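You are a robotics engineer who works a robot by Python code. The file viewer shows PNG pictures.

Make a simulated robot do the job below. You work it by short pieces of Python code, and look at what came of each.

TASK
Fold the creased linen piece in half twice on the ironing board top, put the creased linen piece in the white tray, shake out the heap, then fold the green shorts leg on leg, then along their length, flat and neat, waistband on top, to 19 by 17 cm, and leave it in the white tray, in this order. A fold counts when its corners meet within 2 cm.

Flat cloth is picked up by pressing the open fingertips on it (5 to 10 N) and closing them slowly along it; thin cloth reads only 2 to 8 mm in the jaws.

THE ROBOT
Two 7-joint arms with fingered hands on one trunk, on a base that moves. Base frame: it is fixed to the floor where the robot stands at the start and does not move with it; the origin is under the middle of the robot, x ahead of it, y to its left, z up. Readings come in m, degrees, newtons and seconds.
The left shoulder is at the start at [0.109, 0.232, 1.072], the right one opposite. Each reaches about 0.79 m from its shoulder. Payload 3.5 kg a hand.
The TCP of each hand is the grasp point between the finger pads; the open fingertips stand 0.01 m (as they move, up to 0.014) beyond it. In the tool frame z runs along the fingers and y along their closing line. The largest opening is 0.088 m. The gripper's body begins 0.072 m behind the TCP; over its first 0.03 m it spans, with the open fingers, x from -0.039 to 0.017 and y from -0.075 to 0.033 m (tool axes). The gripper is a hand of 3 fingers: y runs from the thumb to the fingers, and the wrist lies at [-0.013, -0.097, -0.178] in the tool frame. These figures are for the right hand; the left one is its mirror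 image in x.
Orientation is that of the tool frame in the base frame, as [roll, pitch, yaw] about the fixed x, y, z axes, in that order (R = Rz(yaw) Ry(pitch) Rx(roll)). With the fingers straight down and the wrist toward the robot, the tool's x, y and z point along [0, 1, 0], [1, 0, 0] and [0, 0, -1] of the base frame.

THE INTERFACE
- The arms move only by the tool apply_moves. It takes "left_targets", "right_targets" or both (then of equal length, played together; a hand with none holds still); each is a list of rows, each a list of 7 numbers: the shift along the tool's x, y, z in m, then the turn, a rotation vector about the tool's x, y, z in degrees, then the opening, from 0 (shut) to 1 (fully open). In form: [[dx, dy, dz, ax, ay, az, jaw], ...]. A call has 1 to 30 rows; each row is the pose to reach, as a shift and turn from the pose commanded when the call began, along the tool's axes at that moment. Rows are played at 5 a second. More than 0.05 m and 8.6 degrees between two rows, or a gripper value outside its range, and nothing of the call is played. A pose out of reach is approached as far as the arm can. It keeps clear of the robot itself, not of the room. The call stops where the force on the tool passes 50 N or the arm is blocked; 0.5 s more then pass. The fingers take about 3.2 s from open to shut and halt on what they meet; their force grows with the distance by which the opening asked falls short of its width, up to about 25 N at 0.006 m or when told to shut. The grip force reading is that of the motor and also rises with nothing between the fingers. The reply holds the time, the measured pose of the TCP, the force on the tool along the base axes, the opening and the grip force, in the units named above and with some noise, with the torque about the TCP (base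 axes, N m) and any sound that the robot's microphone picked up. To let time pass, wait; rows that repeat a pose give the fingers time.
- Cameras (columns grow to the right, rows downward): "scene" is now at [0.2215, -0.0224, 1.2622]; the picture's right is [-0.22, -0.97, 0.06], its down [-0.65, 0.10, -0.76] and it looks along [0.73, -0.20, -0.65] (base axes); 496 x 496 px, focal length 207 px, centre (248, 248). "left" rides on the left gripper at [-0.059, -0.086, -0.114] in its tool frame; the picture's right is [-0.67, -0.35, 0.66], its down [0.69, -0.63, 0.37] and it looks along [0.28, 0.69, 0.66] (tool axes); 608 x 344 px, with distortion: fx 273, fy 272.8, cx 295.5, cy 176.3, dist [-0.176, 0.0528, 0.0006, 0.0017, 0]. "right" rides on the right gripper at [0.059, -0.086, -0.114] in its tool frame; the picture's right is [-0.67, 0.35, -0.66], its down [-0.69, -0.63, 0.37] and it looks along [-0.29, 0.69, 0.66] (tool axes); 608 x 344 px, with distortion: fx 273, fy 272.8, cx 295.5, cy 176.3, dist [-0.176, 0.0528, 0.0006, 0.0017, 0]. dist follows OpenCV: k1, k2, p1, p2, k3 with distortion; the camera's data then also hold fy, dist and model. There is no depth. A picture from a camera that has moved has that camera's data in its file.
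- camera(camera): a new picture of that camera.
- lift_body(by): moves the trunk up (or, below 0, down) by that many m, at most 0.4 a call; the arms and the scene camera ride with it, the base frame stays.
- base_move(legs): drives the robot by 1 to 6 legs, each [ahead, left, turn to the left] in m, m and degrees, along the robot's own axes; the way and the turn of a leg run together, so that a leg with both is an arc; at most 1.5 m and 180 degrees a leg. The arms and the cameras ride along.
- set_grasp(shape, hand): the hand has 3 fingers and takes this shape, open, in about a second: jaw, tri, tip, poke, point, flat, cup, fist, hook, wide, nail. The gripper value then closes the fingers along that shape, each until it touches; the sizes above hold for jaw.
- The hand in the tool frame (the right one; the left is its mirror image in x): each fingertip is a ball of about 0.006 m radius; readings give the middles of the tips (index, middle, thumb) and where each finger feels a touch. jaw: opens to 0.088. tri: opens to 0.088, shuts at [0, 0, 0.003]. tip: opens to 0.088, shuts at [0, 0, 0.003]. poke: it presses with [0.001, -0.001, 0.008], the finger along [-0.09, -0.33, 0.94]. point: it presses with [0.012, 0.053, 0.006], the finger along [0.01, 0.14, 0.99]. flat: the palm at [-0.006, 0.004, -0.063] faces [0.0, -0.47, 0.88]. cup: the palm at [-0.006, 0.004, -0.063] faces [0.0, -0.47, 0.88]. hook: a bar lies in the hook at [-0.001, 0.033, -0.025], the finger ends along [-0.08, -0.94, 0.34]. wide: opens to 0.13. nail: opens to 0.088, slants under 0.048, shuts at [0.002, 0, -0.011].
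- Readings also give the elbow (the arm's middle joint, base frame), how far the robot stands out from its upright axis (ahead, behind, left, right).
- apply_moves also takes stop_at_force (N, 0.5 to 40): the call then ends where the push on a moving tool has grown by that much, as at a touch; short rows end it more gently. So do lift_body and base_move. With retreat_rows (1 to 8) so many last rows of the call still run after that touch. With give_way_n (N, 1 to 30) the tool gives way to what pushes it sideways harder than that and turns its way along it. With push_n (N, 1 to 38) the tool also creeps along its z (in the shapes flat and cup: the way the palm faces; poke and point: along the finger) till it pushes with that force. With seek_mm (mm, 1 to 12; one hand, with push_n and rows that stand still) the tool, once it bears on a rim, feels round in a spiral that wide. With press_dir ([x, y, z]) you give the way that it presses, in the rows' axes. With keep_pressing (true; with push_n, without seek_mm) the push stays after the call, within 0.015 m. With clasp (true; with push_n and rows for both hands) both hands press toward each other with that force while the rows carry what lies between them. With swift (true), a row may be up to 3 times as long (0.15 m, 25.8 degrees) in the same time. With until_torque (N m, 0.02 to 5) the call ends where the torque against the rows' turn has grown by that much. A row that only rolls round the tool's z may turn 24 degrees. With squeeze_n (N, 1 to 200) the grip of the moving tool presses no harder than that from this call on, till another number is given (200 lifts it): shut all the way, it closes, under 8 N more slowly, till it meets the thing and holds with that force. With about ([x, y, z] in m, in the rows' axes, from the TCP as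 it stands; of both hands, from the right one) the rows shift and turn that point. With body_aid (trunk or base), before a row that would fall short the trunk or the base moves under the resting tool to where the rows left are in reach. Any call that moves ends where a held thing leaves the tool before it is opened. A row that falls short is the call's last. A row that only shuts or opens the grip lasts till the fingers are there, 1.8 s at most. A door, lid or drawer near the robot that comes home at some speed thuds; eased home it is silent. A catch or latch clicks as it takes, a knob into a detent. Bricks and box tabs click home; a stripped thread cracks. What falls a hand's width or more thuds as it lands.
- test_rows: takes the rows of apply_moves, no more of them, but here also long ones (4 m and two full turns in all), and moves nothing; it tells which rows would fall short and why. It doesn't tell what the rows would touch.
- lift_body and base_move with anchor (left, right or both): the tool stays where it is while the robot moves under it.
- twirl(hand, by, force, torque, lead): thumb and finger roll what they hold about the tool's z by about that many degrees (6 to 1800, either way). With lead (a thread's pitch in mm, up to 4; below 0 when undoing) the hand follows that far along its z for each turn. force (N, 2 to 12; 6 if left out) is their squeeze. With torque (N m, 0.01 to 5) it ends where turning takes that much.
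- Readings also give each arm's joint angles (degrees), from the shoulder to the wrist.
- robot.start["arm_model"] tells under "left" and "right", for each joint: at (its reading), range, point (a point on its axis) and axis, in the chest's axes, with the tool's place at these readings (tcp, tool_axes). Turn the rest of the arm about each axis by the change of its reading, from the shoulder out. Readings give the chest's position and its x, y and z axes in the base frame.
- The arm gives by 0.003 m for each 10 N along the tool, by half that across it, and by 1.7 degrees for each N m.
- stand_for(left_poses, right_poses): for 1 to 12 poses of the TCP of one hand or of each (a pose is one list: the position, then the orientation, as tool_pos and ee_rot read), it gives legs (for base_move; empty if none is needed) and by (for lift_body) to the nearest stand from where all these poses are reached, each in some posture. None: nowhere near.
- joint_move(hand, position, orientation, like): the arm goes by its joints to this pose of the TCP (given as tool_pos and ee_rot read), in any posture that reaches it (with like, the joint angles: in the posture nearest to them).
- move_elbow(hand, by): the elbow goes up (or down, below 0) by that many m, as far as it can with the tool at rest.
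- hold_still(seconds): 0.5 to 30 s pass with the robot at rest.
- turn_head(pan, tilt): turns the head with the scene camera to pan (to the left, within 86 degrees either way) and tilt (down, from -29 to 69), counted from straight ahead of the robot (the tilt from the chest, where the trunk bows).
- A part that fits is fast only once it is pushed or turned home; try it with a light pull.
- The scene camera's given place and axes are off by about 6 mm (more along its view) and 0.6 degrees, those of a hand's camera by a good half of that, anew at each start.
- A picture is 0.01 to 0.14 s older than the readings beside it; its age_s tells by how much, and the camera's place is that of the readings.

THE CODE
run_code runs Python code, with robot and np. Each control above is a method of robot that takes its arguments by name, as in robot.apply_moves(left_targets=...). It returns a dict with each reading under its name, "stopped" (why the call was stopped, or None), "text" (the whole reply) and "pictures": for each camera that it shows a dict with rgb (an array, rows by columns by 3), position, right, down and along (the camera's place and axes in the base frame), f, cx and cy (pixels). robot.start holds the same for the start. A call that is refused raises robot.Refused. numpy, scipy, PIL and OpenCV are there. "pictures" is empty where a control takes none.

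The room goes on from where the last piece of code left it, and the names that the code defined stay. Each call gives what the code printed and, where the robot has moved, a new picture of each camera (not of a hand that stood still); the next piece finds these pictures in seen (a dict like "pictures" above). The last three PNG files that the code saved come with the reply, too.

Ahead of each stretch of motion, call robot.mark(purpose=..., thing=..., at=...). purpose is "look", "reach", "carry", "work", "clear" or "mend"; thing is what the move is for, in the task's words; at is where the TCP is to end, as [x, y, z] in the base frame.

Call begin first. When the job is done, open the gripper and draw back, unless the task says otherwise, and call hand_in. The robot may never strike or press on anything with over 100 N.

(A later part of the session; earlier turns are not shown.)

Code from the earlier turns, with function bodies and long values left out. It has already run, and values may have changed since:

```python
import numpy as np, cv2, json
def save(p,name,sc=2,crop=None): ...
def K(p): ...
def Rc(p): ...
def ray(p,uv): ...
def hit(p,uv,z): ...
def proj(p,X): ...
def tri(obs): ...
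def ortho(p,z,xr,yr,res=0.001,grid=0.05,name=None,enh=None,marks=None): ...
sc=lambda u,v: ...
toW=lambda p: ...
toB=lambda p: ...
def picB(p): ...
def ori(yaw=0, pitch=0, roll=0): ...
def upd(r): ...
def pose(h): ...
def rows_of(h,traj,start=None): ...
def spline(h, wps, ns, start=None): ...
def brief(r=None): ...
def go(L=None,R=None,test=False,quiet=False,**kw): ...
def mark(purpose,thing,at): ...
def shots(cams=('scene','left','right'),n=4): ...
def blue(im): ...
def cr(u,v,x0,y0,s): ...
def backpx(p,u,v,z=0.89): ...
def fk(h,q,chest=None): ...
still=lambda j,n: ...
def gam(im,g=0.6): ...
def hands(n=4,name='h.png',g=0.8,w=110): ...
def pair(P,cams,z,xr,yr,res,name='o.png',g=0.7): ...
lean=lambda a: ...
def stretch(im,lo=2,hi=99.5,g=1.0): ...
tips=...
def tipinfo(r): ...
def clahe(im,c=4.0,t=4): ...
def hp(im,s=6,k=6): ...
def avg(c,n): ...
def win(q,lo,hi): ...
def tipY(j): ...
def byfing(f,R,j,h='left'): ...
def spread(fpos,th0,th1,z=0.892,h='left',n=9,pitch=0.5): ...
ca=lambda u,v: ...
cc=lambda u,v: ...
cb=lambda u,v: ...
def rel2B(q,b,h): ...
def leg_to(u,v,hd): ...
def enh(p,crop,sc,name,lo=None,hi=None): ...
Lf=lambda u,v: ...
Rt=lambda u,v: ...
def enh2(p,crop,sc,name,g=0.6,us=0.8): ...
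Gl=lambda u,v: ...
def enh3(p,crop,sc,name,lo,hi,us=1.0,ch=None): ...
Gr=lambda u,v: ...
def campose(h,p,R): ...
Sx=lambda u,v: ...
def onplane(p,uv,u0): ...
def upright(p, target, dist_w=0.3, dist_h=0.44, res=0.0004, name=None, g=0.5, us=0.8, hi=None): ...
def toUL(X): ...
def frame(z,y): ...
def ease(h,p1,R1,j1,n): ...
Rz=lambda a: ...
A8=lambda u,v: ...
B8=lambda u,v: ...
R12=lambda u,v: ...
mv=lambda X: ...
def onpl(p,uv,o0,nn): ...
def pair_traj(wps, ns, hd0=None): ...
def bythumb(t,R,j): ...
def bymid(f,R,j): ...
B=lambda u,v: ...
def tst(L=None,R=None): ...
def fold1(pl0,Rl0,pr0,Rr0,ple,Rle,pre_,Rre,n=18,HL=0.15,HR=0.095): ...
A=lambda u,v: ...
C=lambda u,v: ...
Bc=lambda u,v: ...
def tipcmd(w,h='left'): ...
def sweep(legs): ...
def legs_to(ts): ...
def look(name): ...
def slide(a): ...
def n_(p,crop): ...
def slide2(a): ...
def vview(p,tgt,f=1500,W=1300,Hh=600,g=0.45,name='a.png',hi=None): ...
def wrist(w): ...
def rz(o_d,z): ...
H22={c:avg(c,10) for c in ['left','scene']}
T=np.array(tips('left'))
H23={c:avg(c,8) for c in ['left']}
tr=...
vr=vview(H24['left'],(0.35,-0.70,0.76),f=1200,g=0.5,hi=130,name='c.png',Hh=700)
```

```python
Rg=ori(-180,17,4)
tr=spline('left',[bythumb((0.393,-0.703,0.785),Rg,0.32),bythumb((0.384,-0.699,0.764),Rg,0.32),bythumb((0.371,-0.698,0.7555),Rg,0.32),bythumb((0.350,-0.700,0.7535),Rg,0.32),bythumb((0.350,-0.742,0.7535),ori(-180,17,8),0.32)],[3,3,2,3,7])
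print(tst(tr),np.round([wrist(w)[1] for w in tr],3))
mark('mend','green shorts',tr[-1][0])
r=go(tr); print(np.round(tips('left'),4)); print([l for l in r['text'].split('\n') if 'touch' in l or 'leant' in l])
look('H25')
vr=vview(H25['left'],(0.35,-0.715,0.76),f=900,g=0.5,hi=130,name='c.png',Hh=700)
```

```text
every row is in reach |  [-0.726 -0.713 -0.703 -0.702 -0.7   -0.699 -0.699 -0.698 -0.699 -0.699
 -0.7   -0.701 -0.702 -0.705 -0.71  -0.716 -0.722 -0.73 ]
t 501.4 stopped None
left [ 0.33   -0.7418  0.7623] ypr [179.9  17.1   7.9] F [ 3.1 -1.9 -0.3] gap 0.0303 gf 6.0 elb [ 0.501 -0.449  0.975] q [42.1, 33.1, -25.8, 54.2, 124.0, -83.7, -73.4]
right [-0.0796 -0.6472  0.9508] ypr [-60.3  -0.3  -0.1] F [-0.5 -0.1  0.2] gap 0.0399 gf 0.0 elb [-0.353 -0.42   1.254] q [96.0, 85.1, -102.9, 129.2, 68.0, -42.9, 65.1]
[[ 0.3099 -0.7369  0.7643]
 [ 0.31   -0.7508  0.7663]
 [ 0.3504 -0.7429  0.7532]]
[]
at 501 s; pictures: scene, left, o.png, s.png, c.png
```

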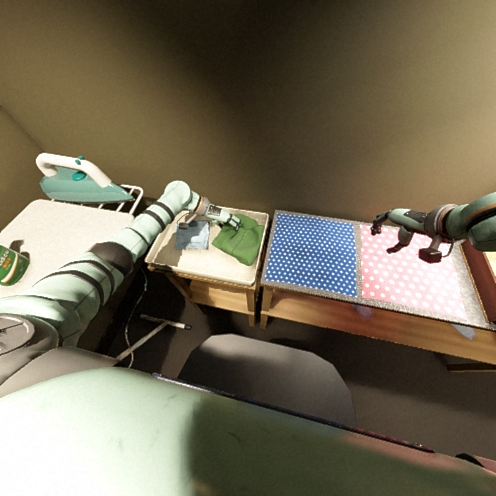

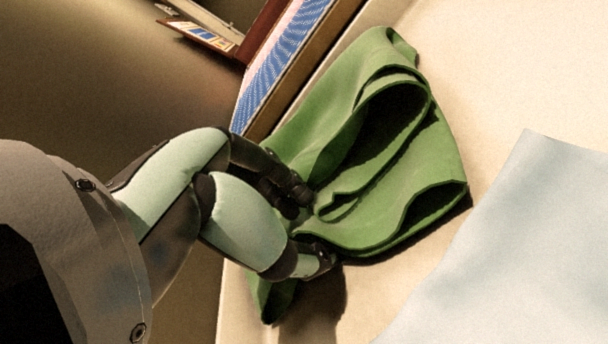

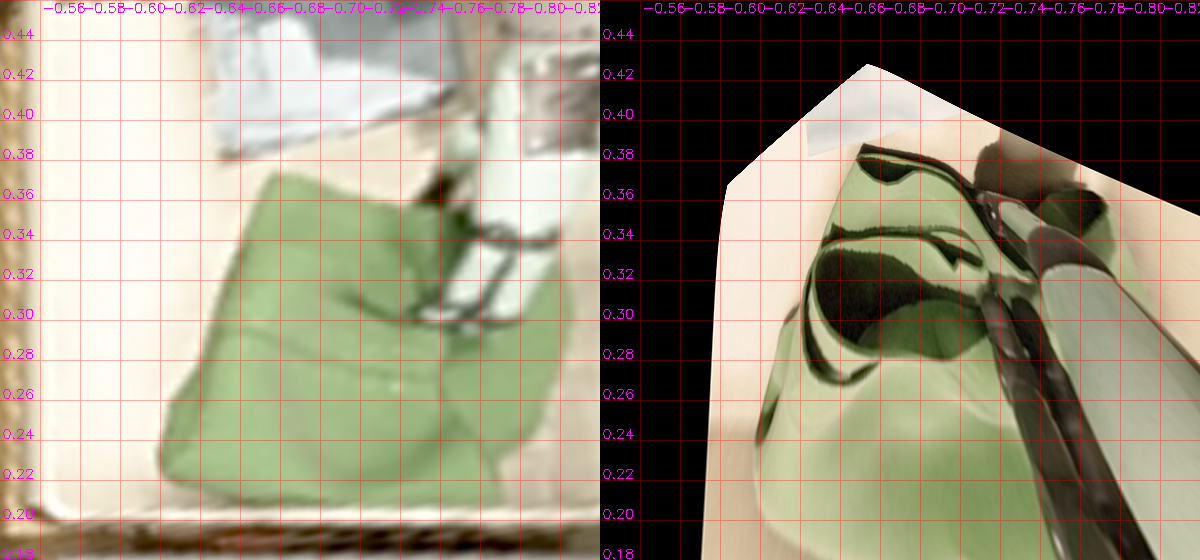

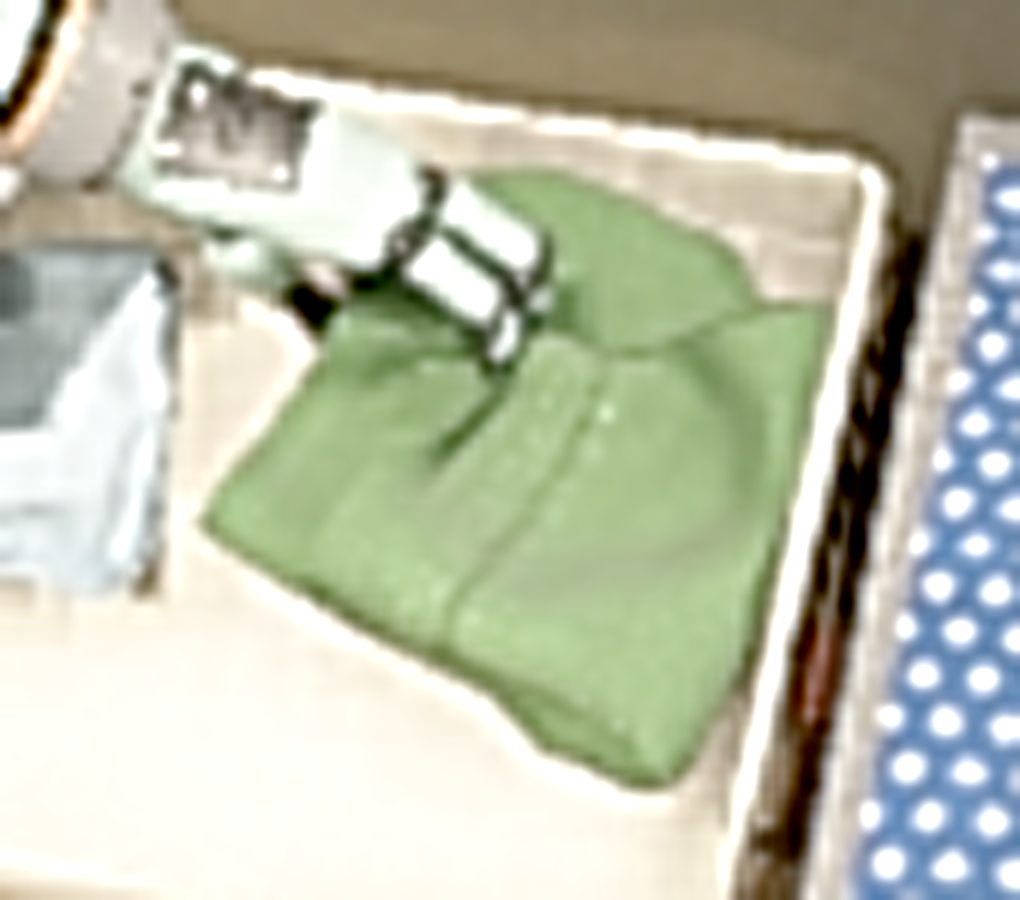

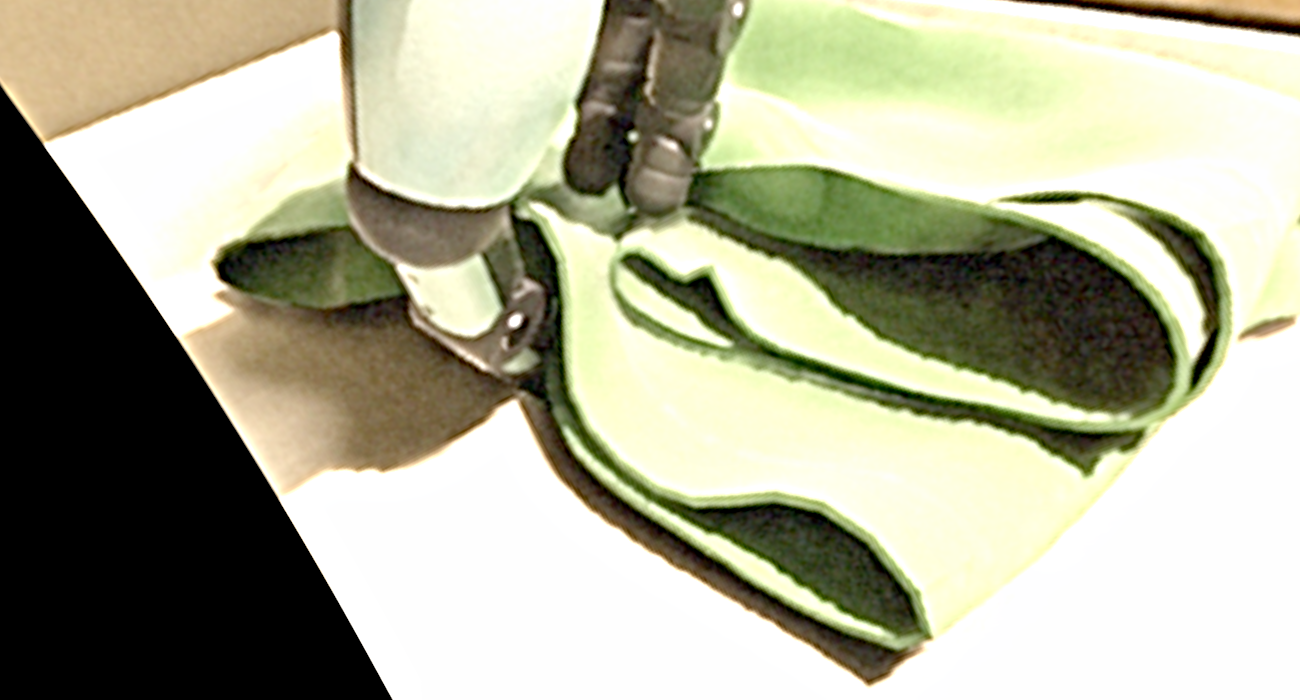

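```python
tr=spline('left',[bythumb((0.366,-0.735,0.755),ori(-180,19,7),0.34),bythumb((0.386,-0.728,0.762),ori(-180,18,6),0.38),bythumb((0.398,-0.72,0.79),ori(-181,14,4),0.42),((0.385,-0.705,0.83),ori(-182,10,2),0.45)],[3,3,3,4])
print(tst(tr),np.round([wrist(w)[1] for w in tr],3))
mark('mend','green shorts',tr[-1][0])
r=go(tr)
look('H26')
vr=vview(H26['left'],(0.34,-0.70,0.76),f=1200,g=0.5,hi=130,name='c.png',Hh=700)
```

```text
every row is in reach |  [-0.729 -0.727 -0.726 -0.725 -0.723 -0.722 -0.722 -0.722 -0.722 -0.721
 -0.72  -0.718 -0.716]
t 504.4 stopped None
left [ 0.3856 -0.7041  0.8293] ypr [178.3   9.8   1.8] F [ 0.8 -0.7 -0.2] gap 0.0391 gf 0.0 elb [ 0.563 -0.43   1.011] q [40.6, 47.5, -27.9, 72.2, 129.5, -93.4, -54.3]
right [-0.0793 -0.6471  0.9509] ypr [-60.3  -0.3  -0.1] F [-0.6 -0.2  0.3] gap 0.0399 gf 0.1 elb [-0.353 -0.42   1.254] q [96.0, 85.0, -102.9, 129.2, 68.1, -42.9, 65.0]
at 504 s; pictures: scene, left, o.png, s.png, c.png
```

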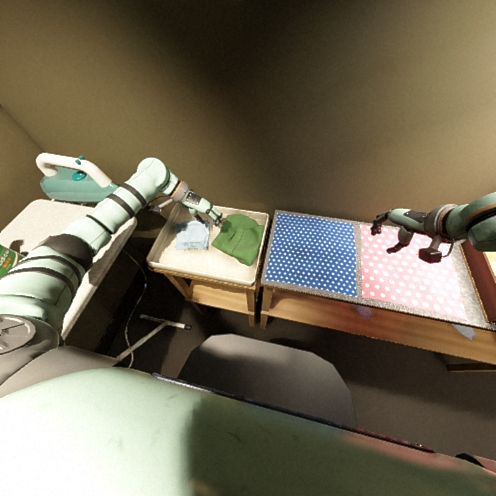

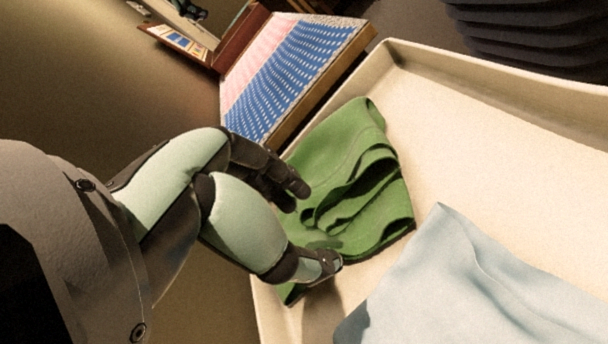

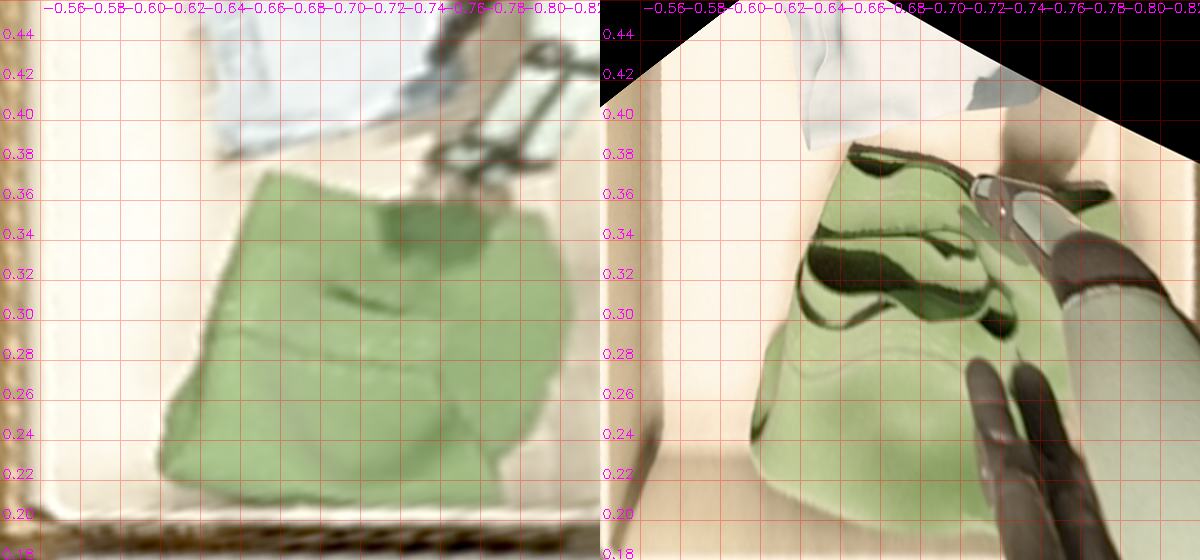

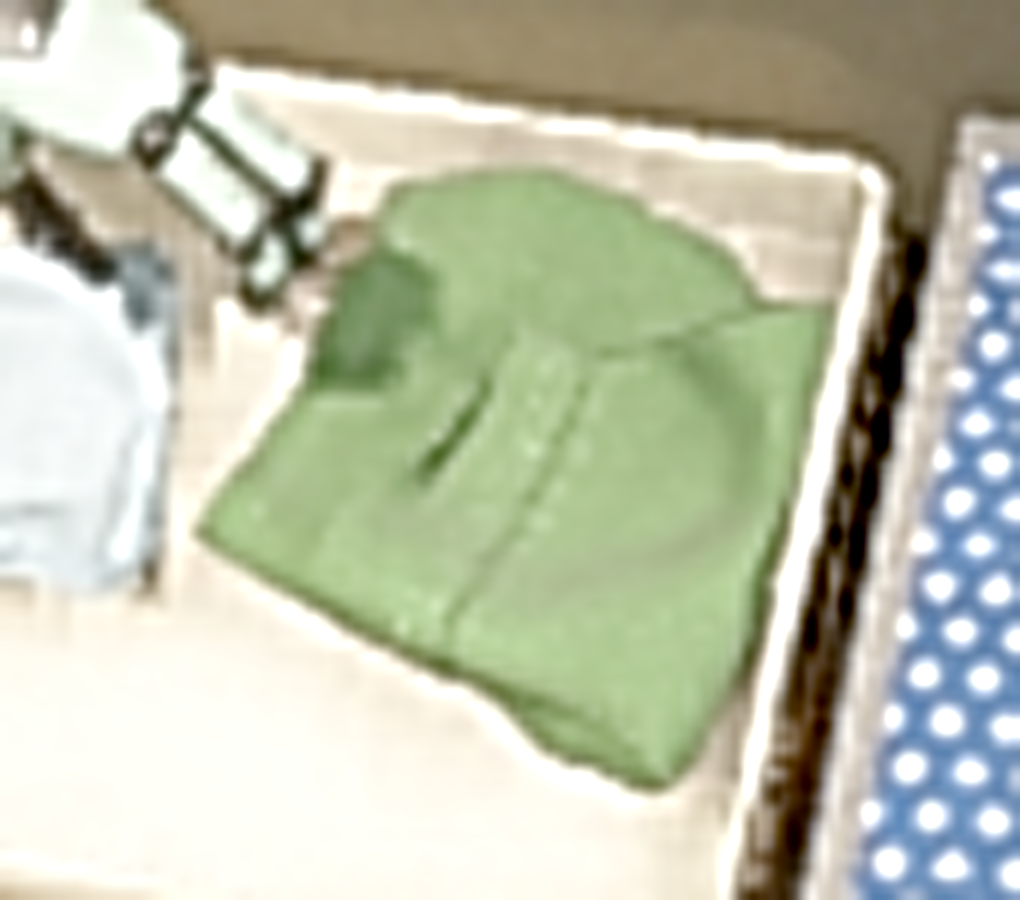

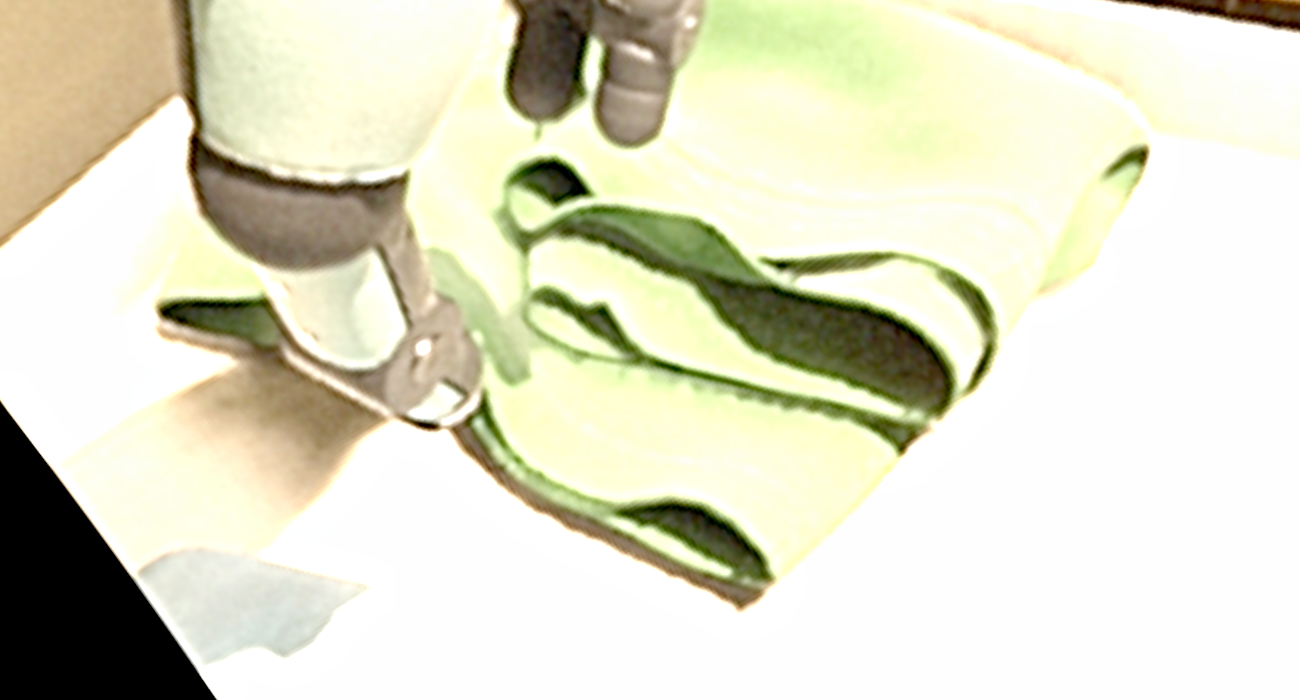

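```python
Rg=ori(-184,22,2)
tr=spline('left',[bythumb((0.372,-0.668,0.80),ori(-183,18,2),0.48),bythumb((0.358,-0.657,0.770),Rg,0.5)],[4,4])
print(tst(tr),np.round([wrist(w) for w in tr[-1:]],3))
mark('mend','green shorts',tr[-1][0])
r=go(tr); print(np.round(tips('left'),4))
H27={c:avg(c,10) for c in ['left','scene']}
vr=vview(H27['left'],(0.335,-0.665,0.765),f=1200,g=0.55,hi=150,name='c.png',Hh=750)
a=ortho(H27['left'],0.757,(0.28,0.40),(-0.76,-0.60),res=0.00025,grid=0.01,enh=gam)
b=ortho(H26['left'],0.757,(0.28,0.40),(-0.76,-0.60),res=0.00025,grid=0.01,enh=gam)
save(np.hstack([a,b]),'o.png',1); print(H27['left']['position'],H26['left']['position'])
```

```text
every row is in reach |  [[ 0.489 -0.673  0.912]]
t 506.4 stopped None
left [ 0.3322 -0.6557  0.783 ] ypr [176.   22.1   2.3] F [0.7 0.9 0.5] gap 0.0433 gf 0.1 elb [ 0.546 -0.392  0.962] q [30.2, 40.7, -24.8, 75.1, 132.0, -89.1, -63.9]
right [-0.0794 -0.6472  0.9509] ypr [-60.3  -0.3  -0.1] F [-0.2 -0.3  0.9] gap 0.0399 gf 0.1 elb [-0.353 -0.42   1.254] q [96.0, 85.0, -102.9, 129.2, 68.1, -42.9, 65.0]
[[ 0.3053 -0.6493  0.7907]
 [ 0.3045 -0.6636  0.7911]
 [ 0.3571 -0.6571  0.7705]]
[ 0.45733518 -0.60014483  0.8538    ] [ 0.49070813 -0.64404865  0.9248    ]
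at 506 s; pictures: scene, left, c.png, o.png
```

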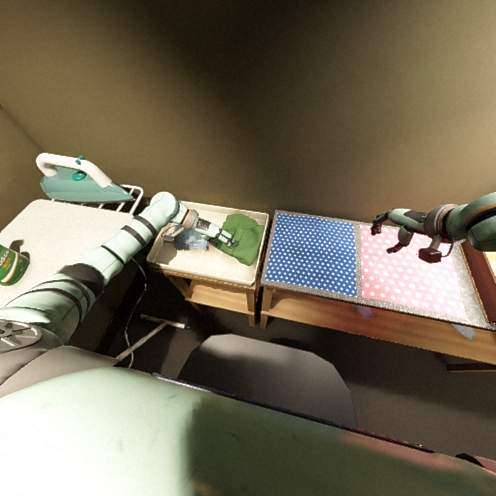

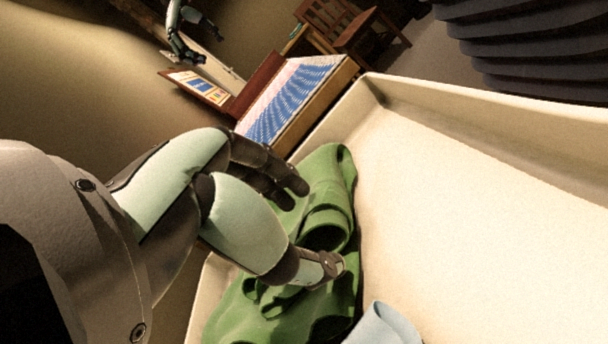

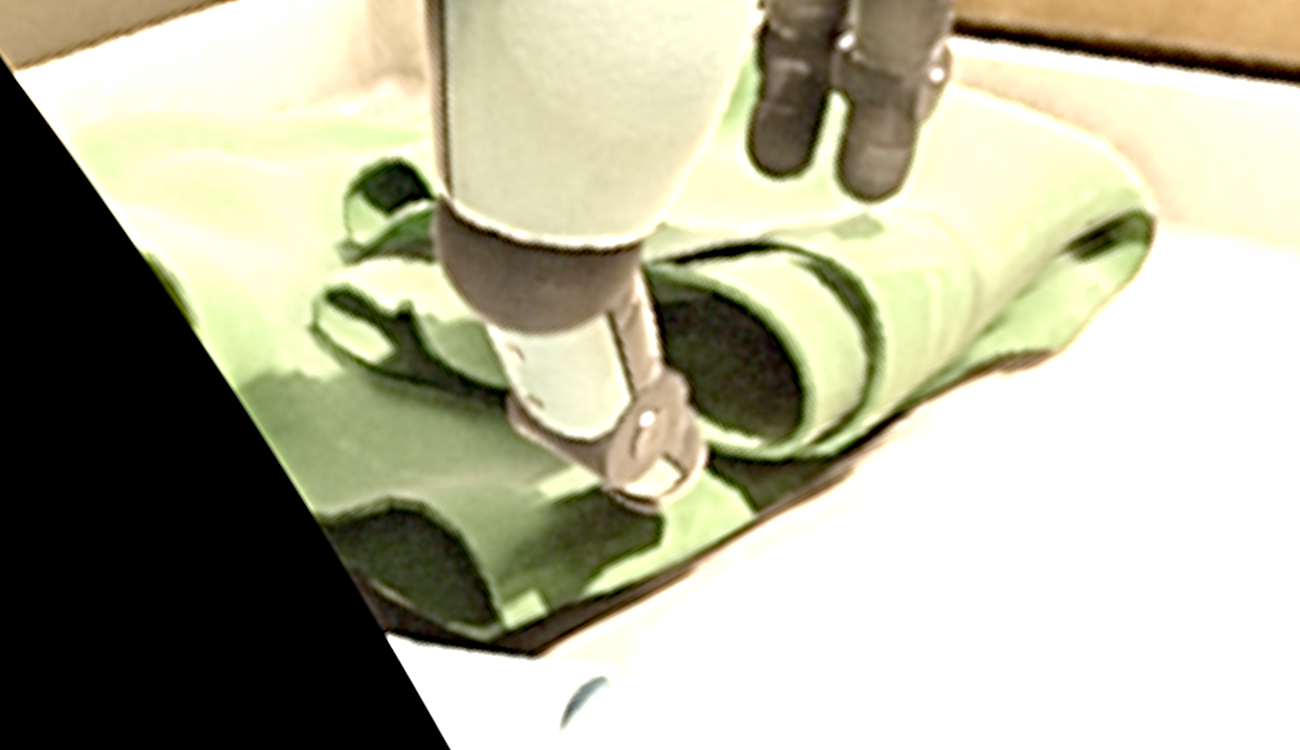

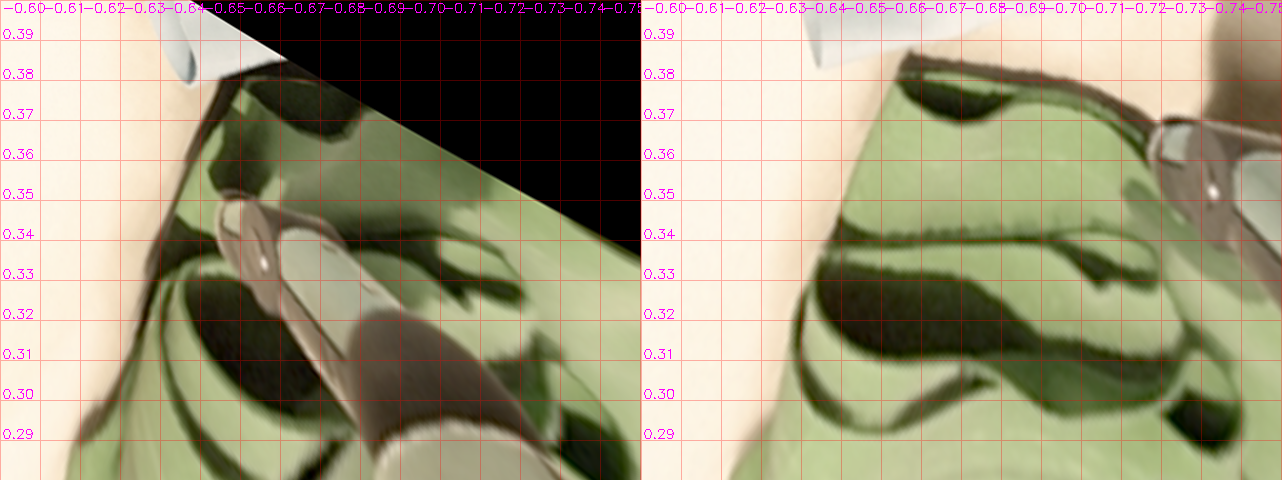

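```python
def both(th,fg,roll=0):
    th=np.array(th,float); fg=np.array(fg,float); d=fg-th; sp=np.linalg.norm(d)
    yaw=np.degrees(np.arctan2(d[1],d[0])); yaw=yaw-360 if yaw>0 else yaw
    pit=np.degrees(np.arcsin(d[2]/sp)); j=max(0,(sp/2-0.0065)/0.043)
    return bythumb(th,ori(yaw,pit,roll),j)
F=np.array([0.297,-0.676,0.770])
tr=spline('left',[both((0.354,-0.648,0.772),F+[0,0.003,0.018]),both((0.353,-0.645,0.7565),F)],[5,3])
tr+=[both((u_,v_,0.756),F) for u_,v_ in [(0.348,-0.6455),(0.343,-0.646),(0.338,-0.647),(0.334,-0.648)]]
print(tst(tr),np.round([wrist(w) for w in tr[-1:]],3),[round(w[2],2) for w in tr])
mark('mend','green shorts',tr[-1][0])
r=go(tr); print(np.round(tips('left'),4))
H28={c:avg(c,10) for c in ['left']}
vr=vview(H28['left'],(0.33,-0.655,0.762),f=1500,g=0.55,hi=150,name='c.png',Hh=750)
```

```text
every row is in reach |  [[ 0.439 -0.585  0.908]] [np.float64(0.52), np.float64(0.54), np.float64(0.56), np.float64(0.58), np.float64(0.6), np.float64(0.6), np.float64(0.61), np.float64(0.61), np.float64(0.56), np.float64(0.51), np.float64(0.46), np.float64(0.41)]
t 509.3 stopped None
left [ 0.3167 -0.6614  0.7663] ypr [-1.43e+02  1.67e+01 -1.00e-01] F [ 0.8 -1.  -1.7] gap 0.034 gf 2.9 elb [ 0.562 -0.325  0.941] q [16.5, 42.1, -25.7, 98.8, 84.3, -47.6, -25.8]
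right [-0.0794 -0.6472  0.9509] ypr [-60.3  -0.3  -0.1] F [ 0.1 -0.6  0.5] gap 0.0399 gf 0.2 elb [-0.352 -0.421  1.254] q [95.9, 84.9, -102.9, 129.1, 68.1, -42.8, 65.0]
[[ 0.2981 -0.6692  0.7698]
 [ 0.3032 -0.6834  0.7713]
 [ 0.3299 -0.651   0.7598]]
at 509 s; pictures: scene, left, c.png
```

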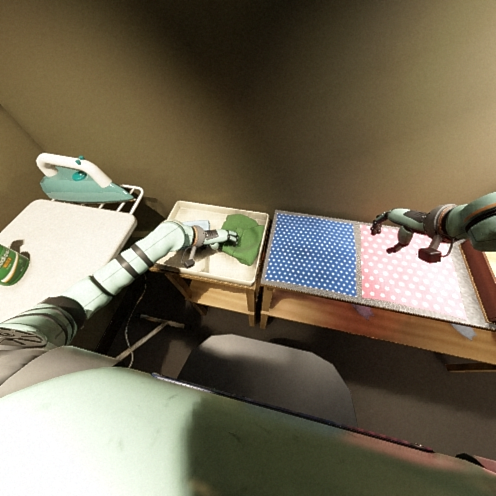

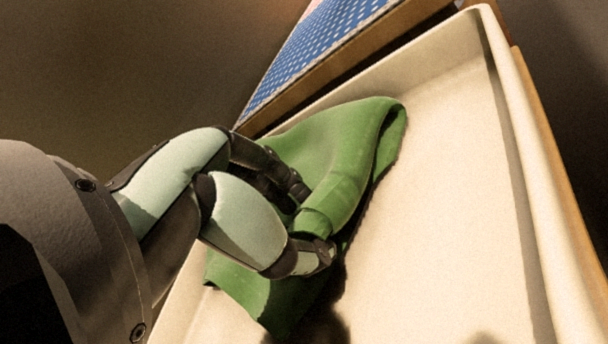

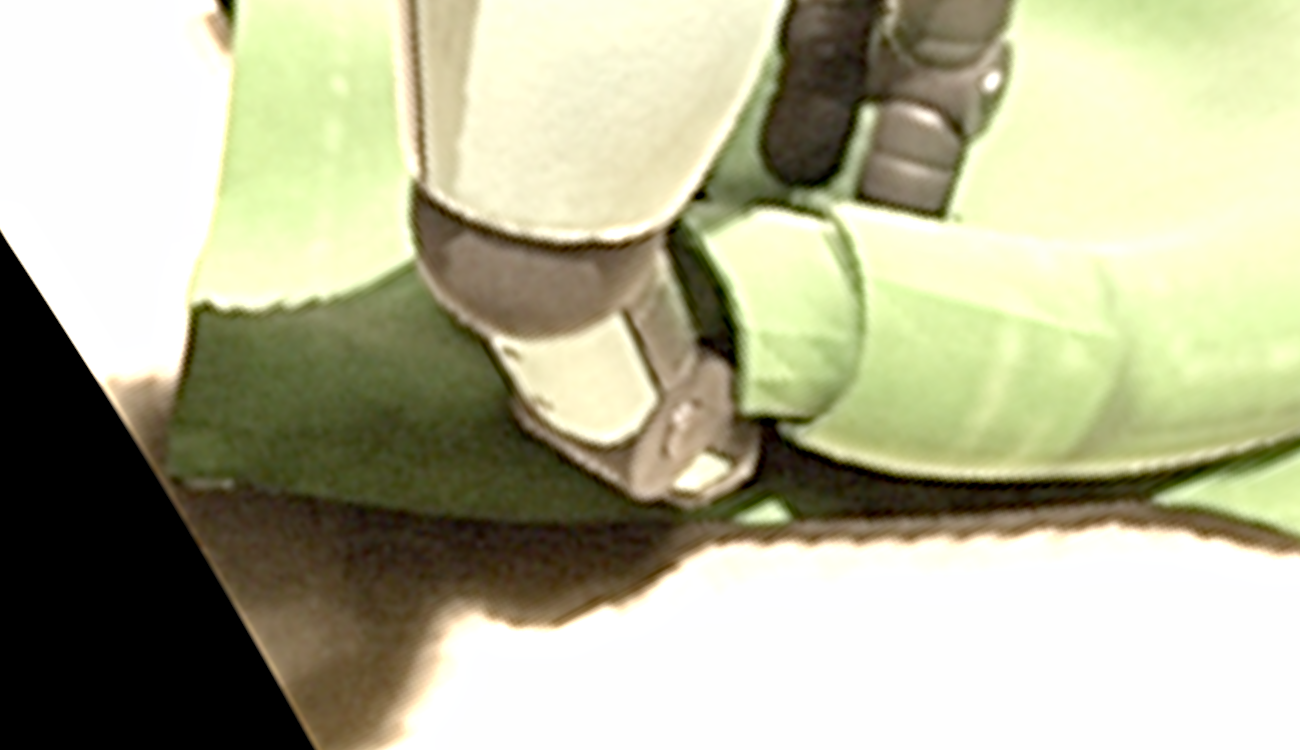

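```python
F=np.array([0.295,-0.677,0.7675])
tr=[both((0.334,-0.647,0.753),F),both((0.330,-0.648,0.7525),F),both((0.326,-0.650,0.7528),F),both((0.322,-0.653,0.754),F)]
print(tst(tr),[round(float(w[2]),2) for w in tr])
mark('mend','green shorts',tr[-1][0])
r=go(tr); print(np.round(tips('left'),4)); print([l for l in r['text'].split('\n') if 'touch' in l or 'leant' in l])
H29={c:avg(c,10) for c in ['left']}
vr=vview(H29['left'],(0.32,-0.655,0.762),f=1500,g=0.55,hi=150,name='c.png',Hh=750)
```

```text
every row is in reach |  [0.45, 0.41, 0.36, 0.3]
t 510.6 stopped None
left [ 0.3091 -0.6644  0.7627] ypr [-138.4   20.4    0. ] F [ 0.1  0.8 -0.2] gap 0.0262 gf 4.9 elb [ 0.551 -0.31   0.928] q [13.5, 39.0, -24.2, 99.5, 78.3, -42.1, -24.8]
right [-0.0794 -0.6474  0.9506] ypr [-60.3  -0.3  -0.1] F [-0.1 -0.1  0.1] gap 0.0399 gf 0.1 elb [-0.352 -0.421  1.254] q [95.9, 84.9, -102.9, 129.0, 68.1, -42.8, 64.9]
[[ 0.2933 -0.6717  0.7668]
 [ 0.3    -0.6835  0.7664]
 [ 0.3185 -0.6562  0.7569]]
[]
at 511 s; pictures: scene, left, c.png
```

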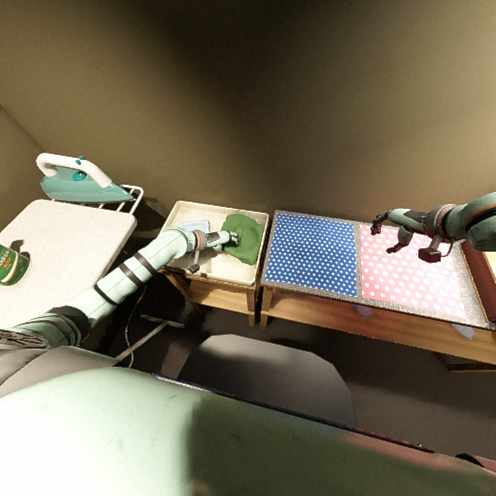

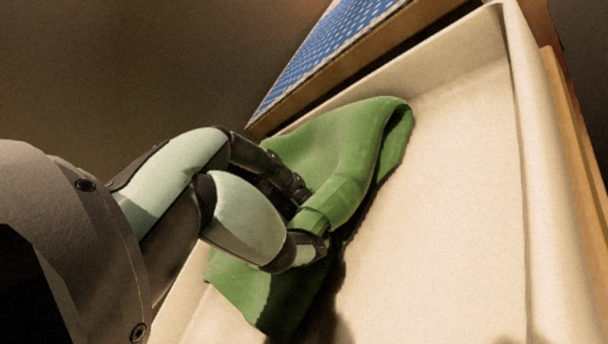

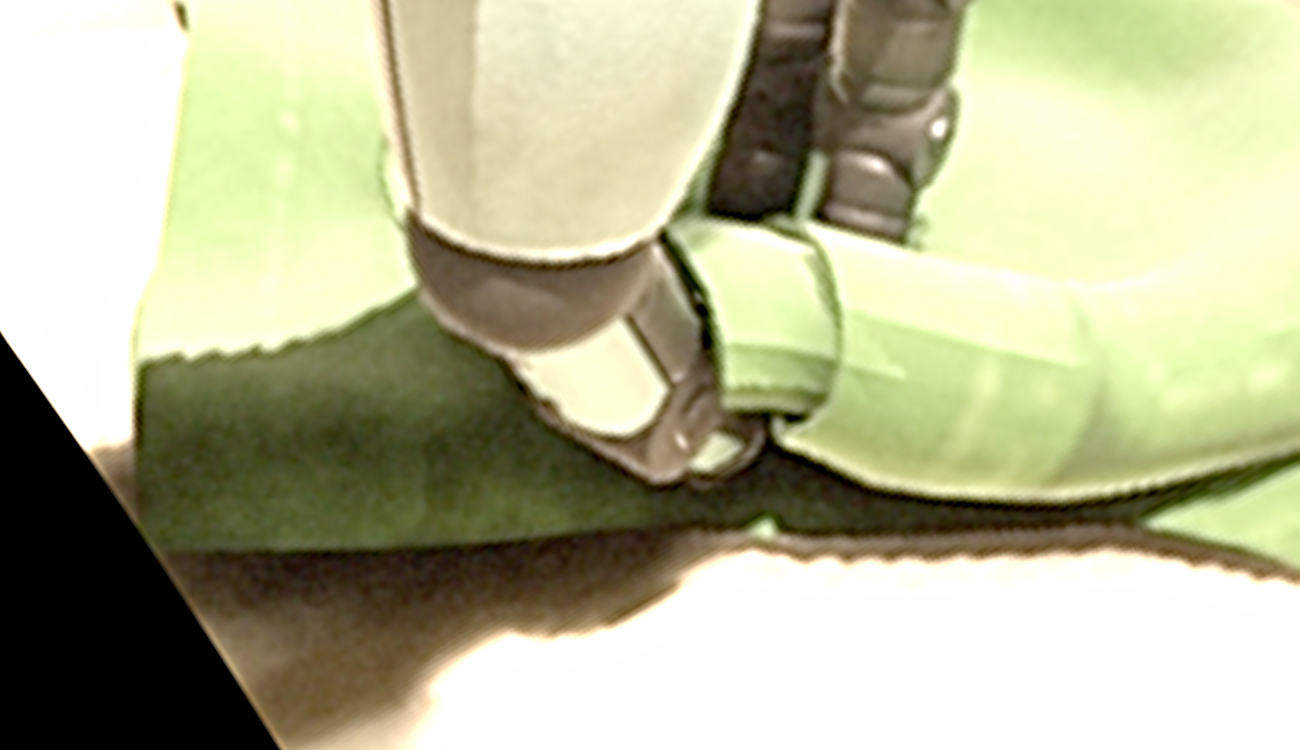

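```python
F=np.array([0.295,-0.677,0.766])
tr=[both((0.319,-0.657,0.7535),F),both((0.316,-0.662,0.754),F+[0,0,-0.001]),both((0.313,-0.667,0.7555),F+[0,0,-0.002]),both((0.310,-0.671,0.757),F+[0,0,-0.003]),both((0.3075,-0.673,0.758),F+[0,0,-0.004])]
tr+=[(tr[-1][0],tr[-1][1],0)]*3
print(tst(tr),[round(float(w[2]),2) for w in tr])
mark('mend','green shorts',tr[-1][0])
r=go(tr,squeeze_n=13); print(np.round(tips('left'),4))
p_,R_=pose('left')
tr=ease('left',p_+[-0.012,0,0.042],ori(-172,8,0),0,6)
r=go(tr); print(np.round(tips('left'),4))
H30={c:avg(c,10) for c in ['left','scene']}
vr=vview(H30['left'],pose('left')[0]+[0.01,0,-0.01],f=1200,g=0.55,hi=150,name='c.png',Hh=750)
enh2(H30['scene'],(195,200,280,275),12,'s.png',0.55,1.0)
```

```text
every row is in reach |  [0.24, 0.18, 0.11, 0.05, 0.01, 0.0, 0.0, 0.0]
t 512.9 stopped None
left [ 0.3021 -0.6746  0.7628] ypr [-162.3   17.2    0. ] F [1.  0.6 1.1] gap 0.0108 gf 12.5 elb [ 0.548 -0.377  0.954] q [27.2, 40.9, -30.1, 84.6, 110.2, -61.1, -49.7]
right [-0.0794 -0.647   0.9509] ypr [-60.3  -0.3  -0.1] F [-0.9 -0.4  0.6] gap 0.0399 gf 0.0 elb [-0.352 -0.421  1.254] q [95.9, 85.0, -102.9, 129.1, 68.0, -42.9, 65.0]
[[ 0.2893 -0.6735  0.7632]
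 [ 0.296  -0.6868  0.7621]
 [ 0.3065 -0.6717  0.7617]]
t 514.6 stopped None
left [ 0.2899 -0.6749  0.804 ] ypr [-1.719e+02  8.200e+00  1.000e-01] F [ 0.8 -0.4 -1. ] gap 0.0083 gf 12.9 elb [ 0.554 -0.419  0.989] q [37.3, 44.9, -36.9, 88.9, 110.0, -71.4, -38.0]
right [-0.0795 -0.6471  0.9508] ypr [-60.3  -0.3  -0.1] F [-0.8 -0.4  0.6] gap 0.0399 gf 0.0 elb [-0.353 -0.42   1.254] q [95.9, 85.0, -102.9, 129.2, 68.0, -42.9, 65.1]
[[ 0.2788 -0.6704  0.8016]
 [ 0.2826 -0.6848  0.803 ]
 [ 0.2945 -0.6723  0.8021]]
at 515 s; pictures: scene, left, c.png, s.png
```

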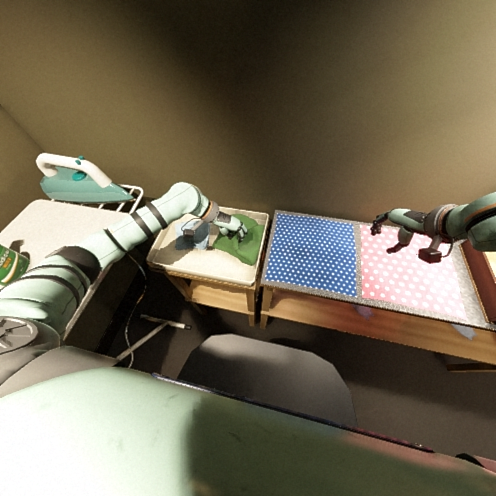

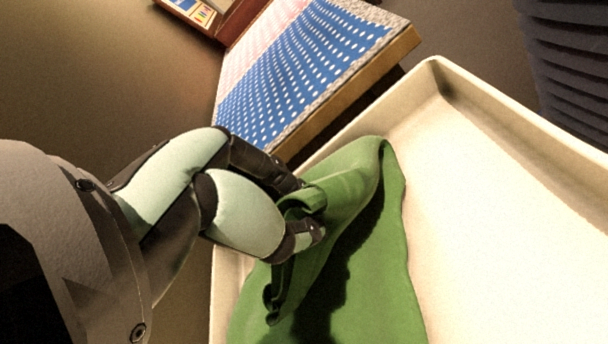

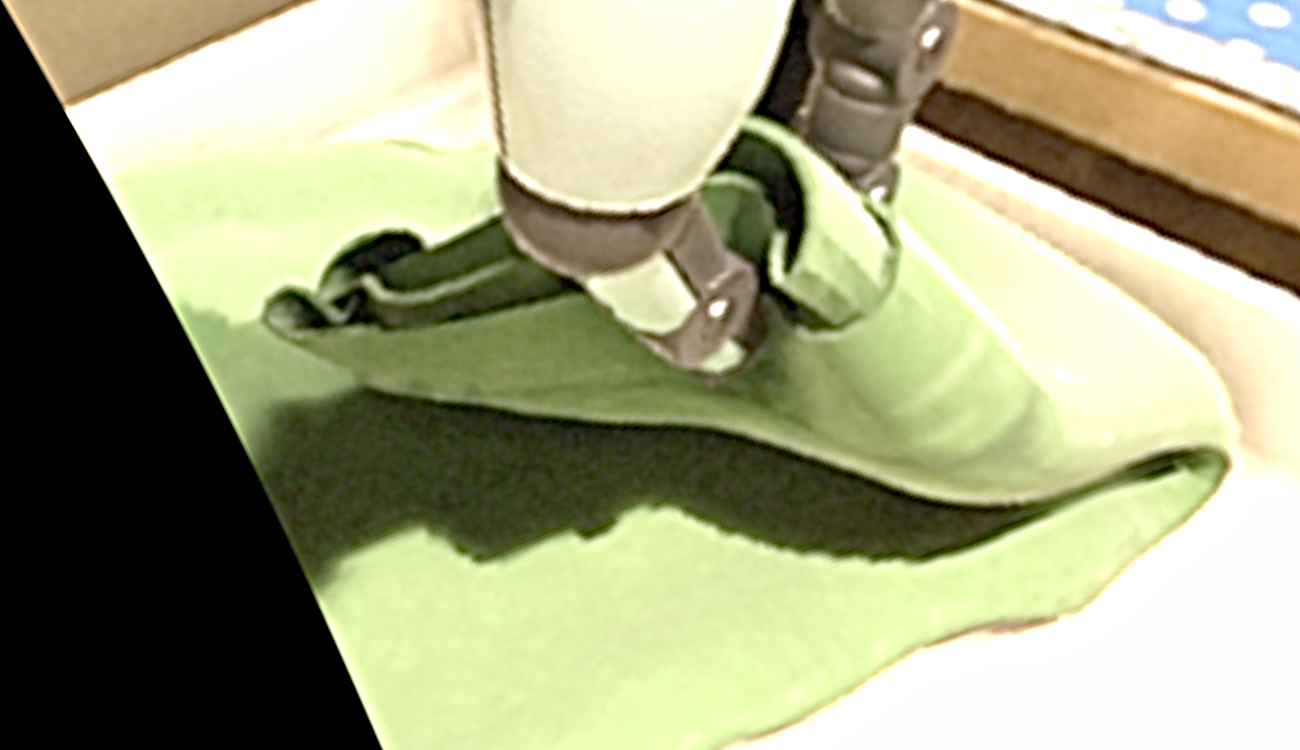

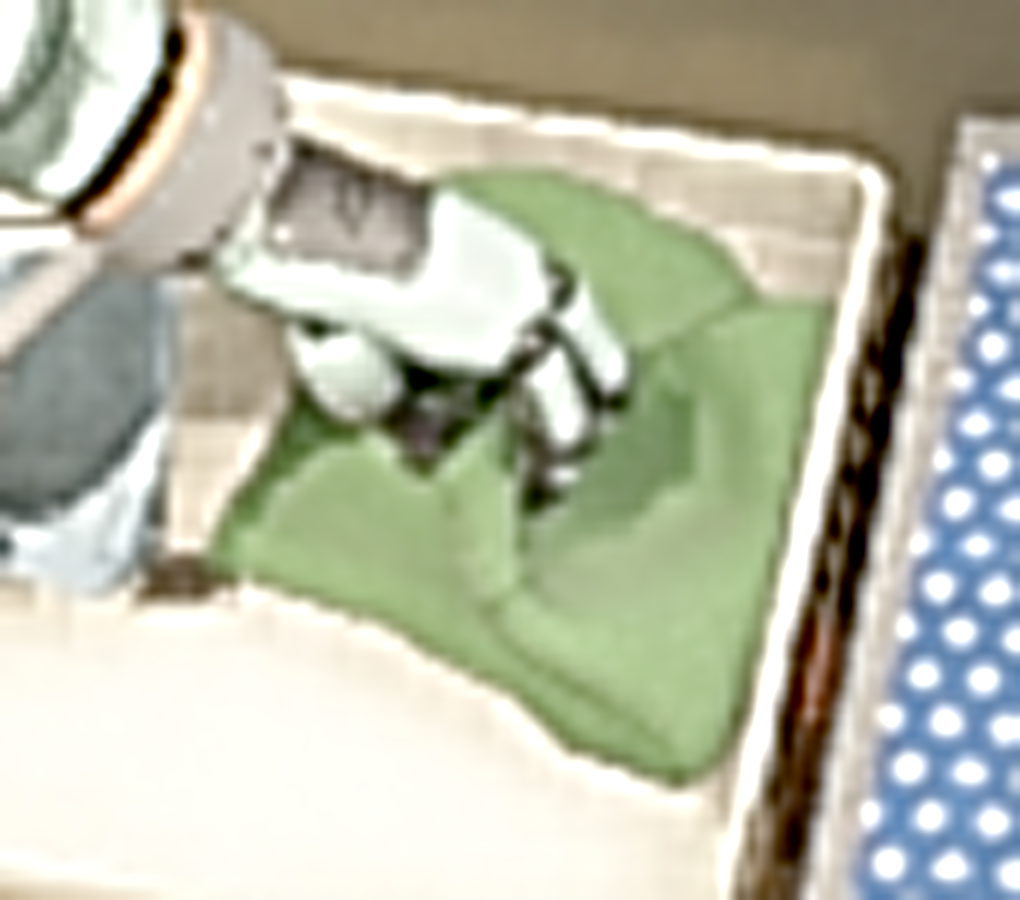

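```python
tr=spline('left',[((0.248,-0.655,0.838),ori(-178,0,0),0),((0.188,-0.635,0.826),ori(-180,-8,0),0)],[5,6])
print(tst(tr))
mark('mend','green shorts',tr[-1][0])
r=go(tr); print(np.round(tips('left'),4))
H31={c:avg(c,8) for c in ['left','scene','right']}
vr=vview(H31['left'],pose('left')[0]+[0.02,-0.03,-0.02],f=900,g=0.55,hi=150,name='c.png',Hh=750)
enh2(H31['scene'],(205,195,300,280),11,'s.png',0.55,1.0)
enh2(H31['right'],(0,0,260,110),4,'r.png',0.6,1.0)
```

```text
every row is in reach | 
t 517.4 stopped None
left [ 0.1874 -0.6348  0.8261] ypr [-180.    -8.2    0. ] F [ 1.6 -1.6 -0.5] gap 0.0065 gf 13.4 elb [ 0.497 -0.486  1.014] q [53.3, 36.8, -54.3, 97.7, 96.3, -81.5, -7.8]
right [-0.0797 -0.6472  0.9508] ypr [-60.2  -0.3  -0.1] F [-0.9  0.1  0.9] gap 0.0399 gf 0.1 elb [-0.353 -0.42   1.254] q [95.9, 85.0, -102.9, 129.2, 68.0, -42.9, 65.1]
[[ 0.1771 -0.6304  0.8215]
 [ 0.18   -0.6435  0.8232]
 [ 0.1927 -0.6329  0.8257]]
at 518 s; pictures: scene, left, c.png, s.png, r.png
```

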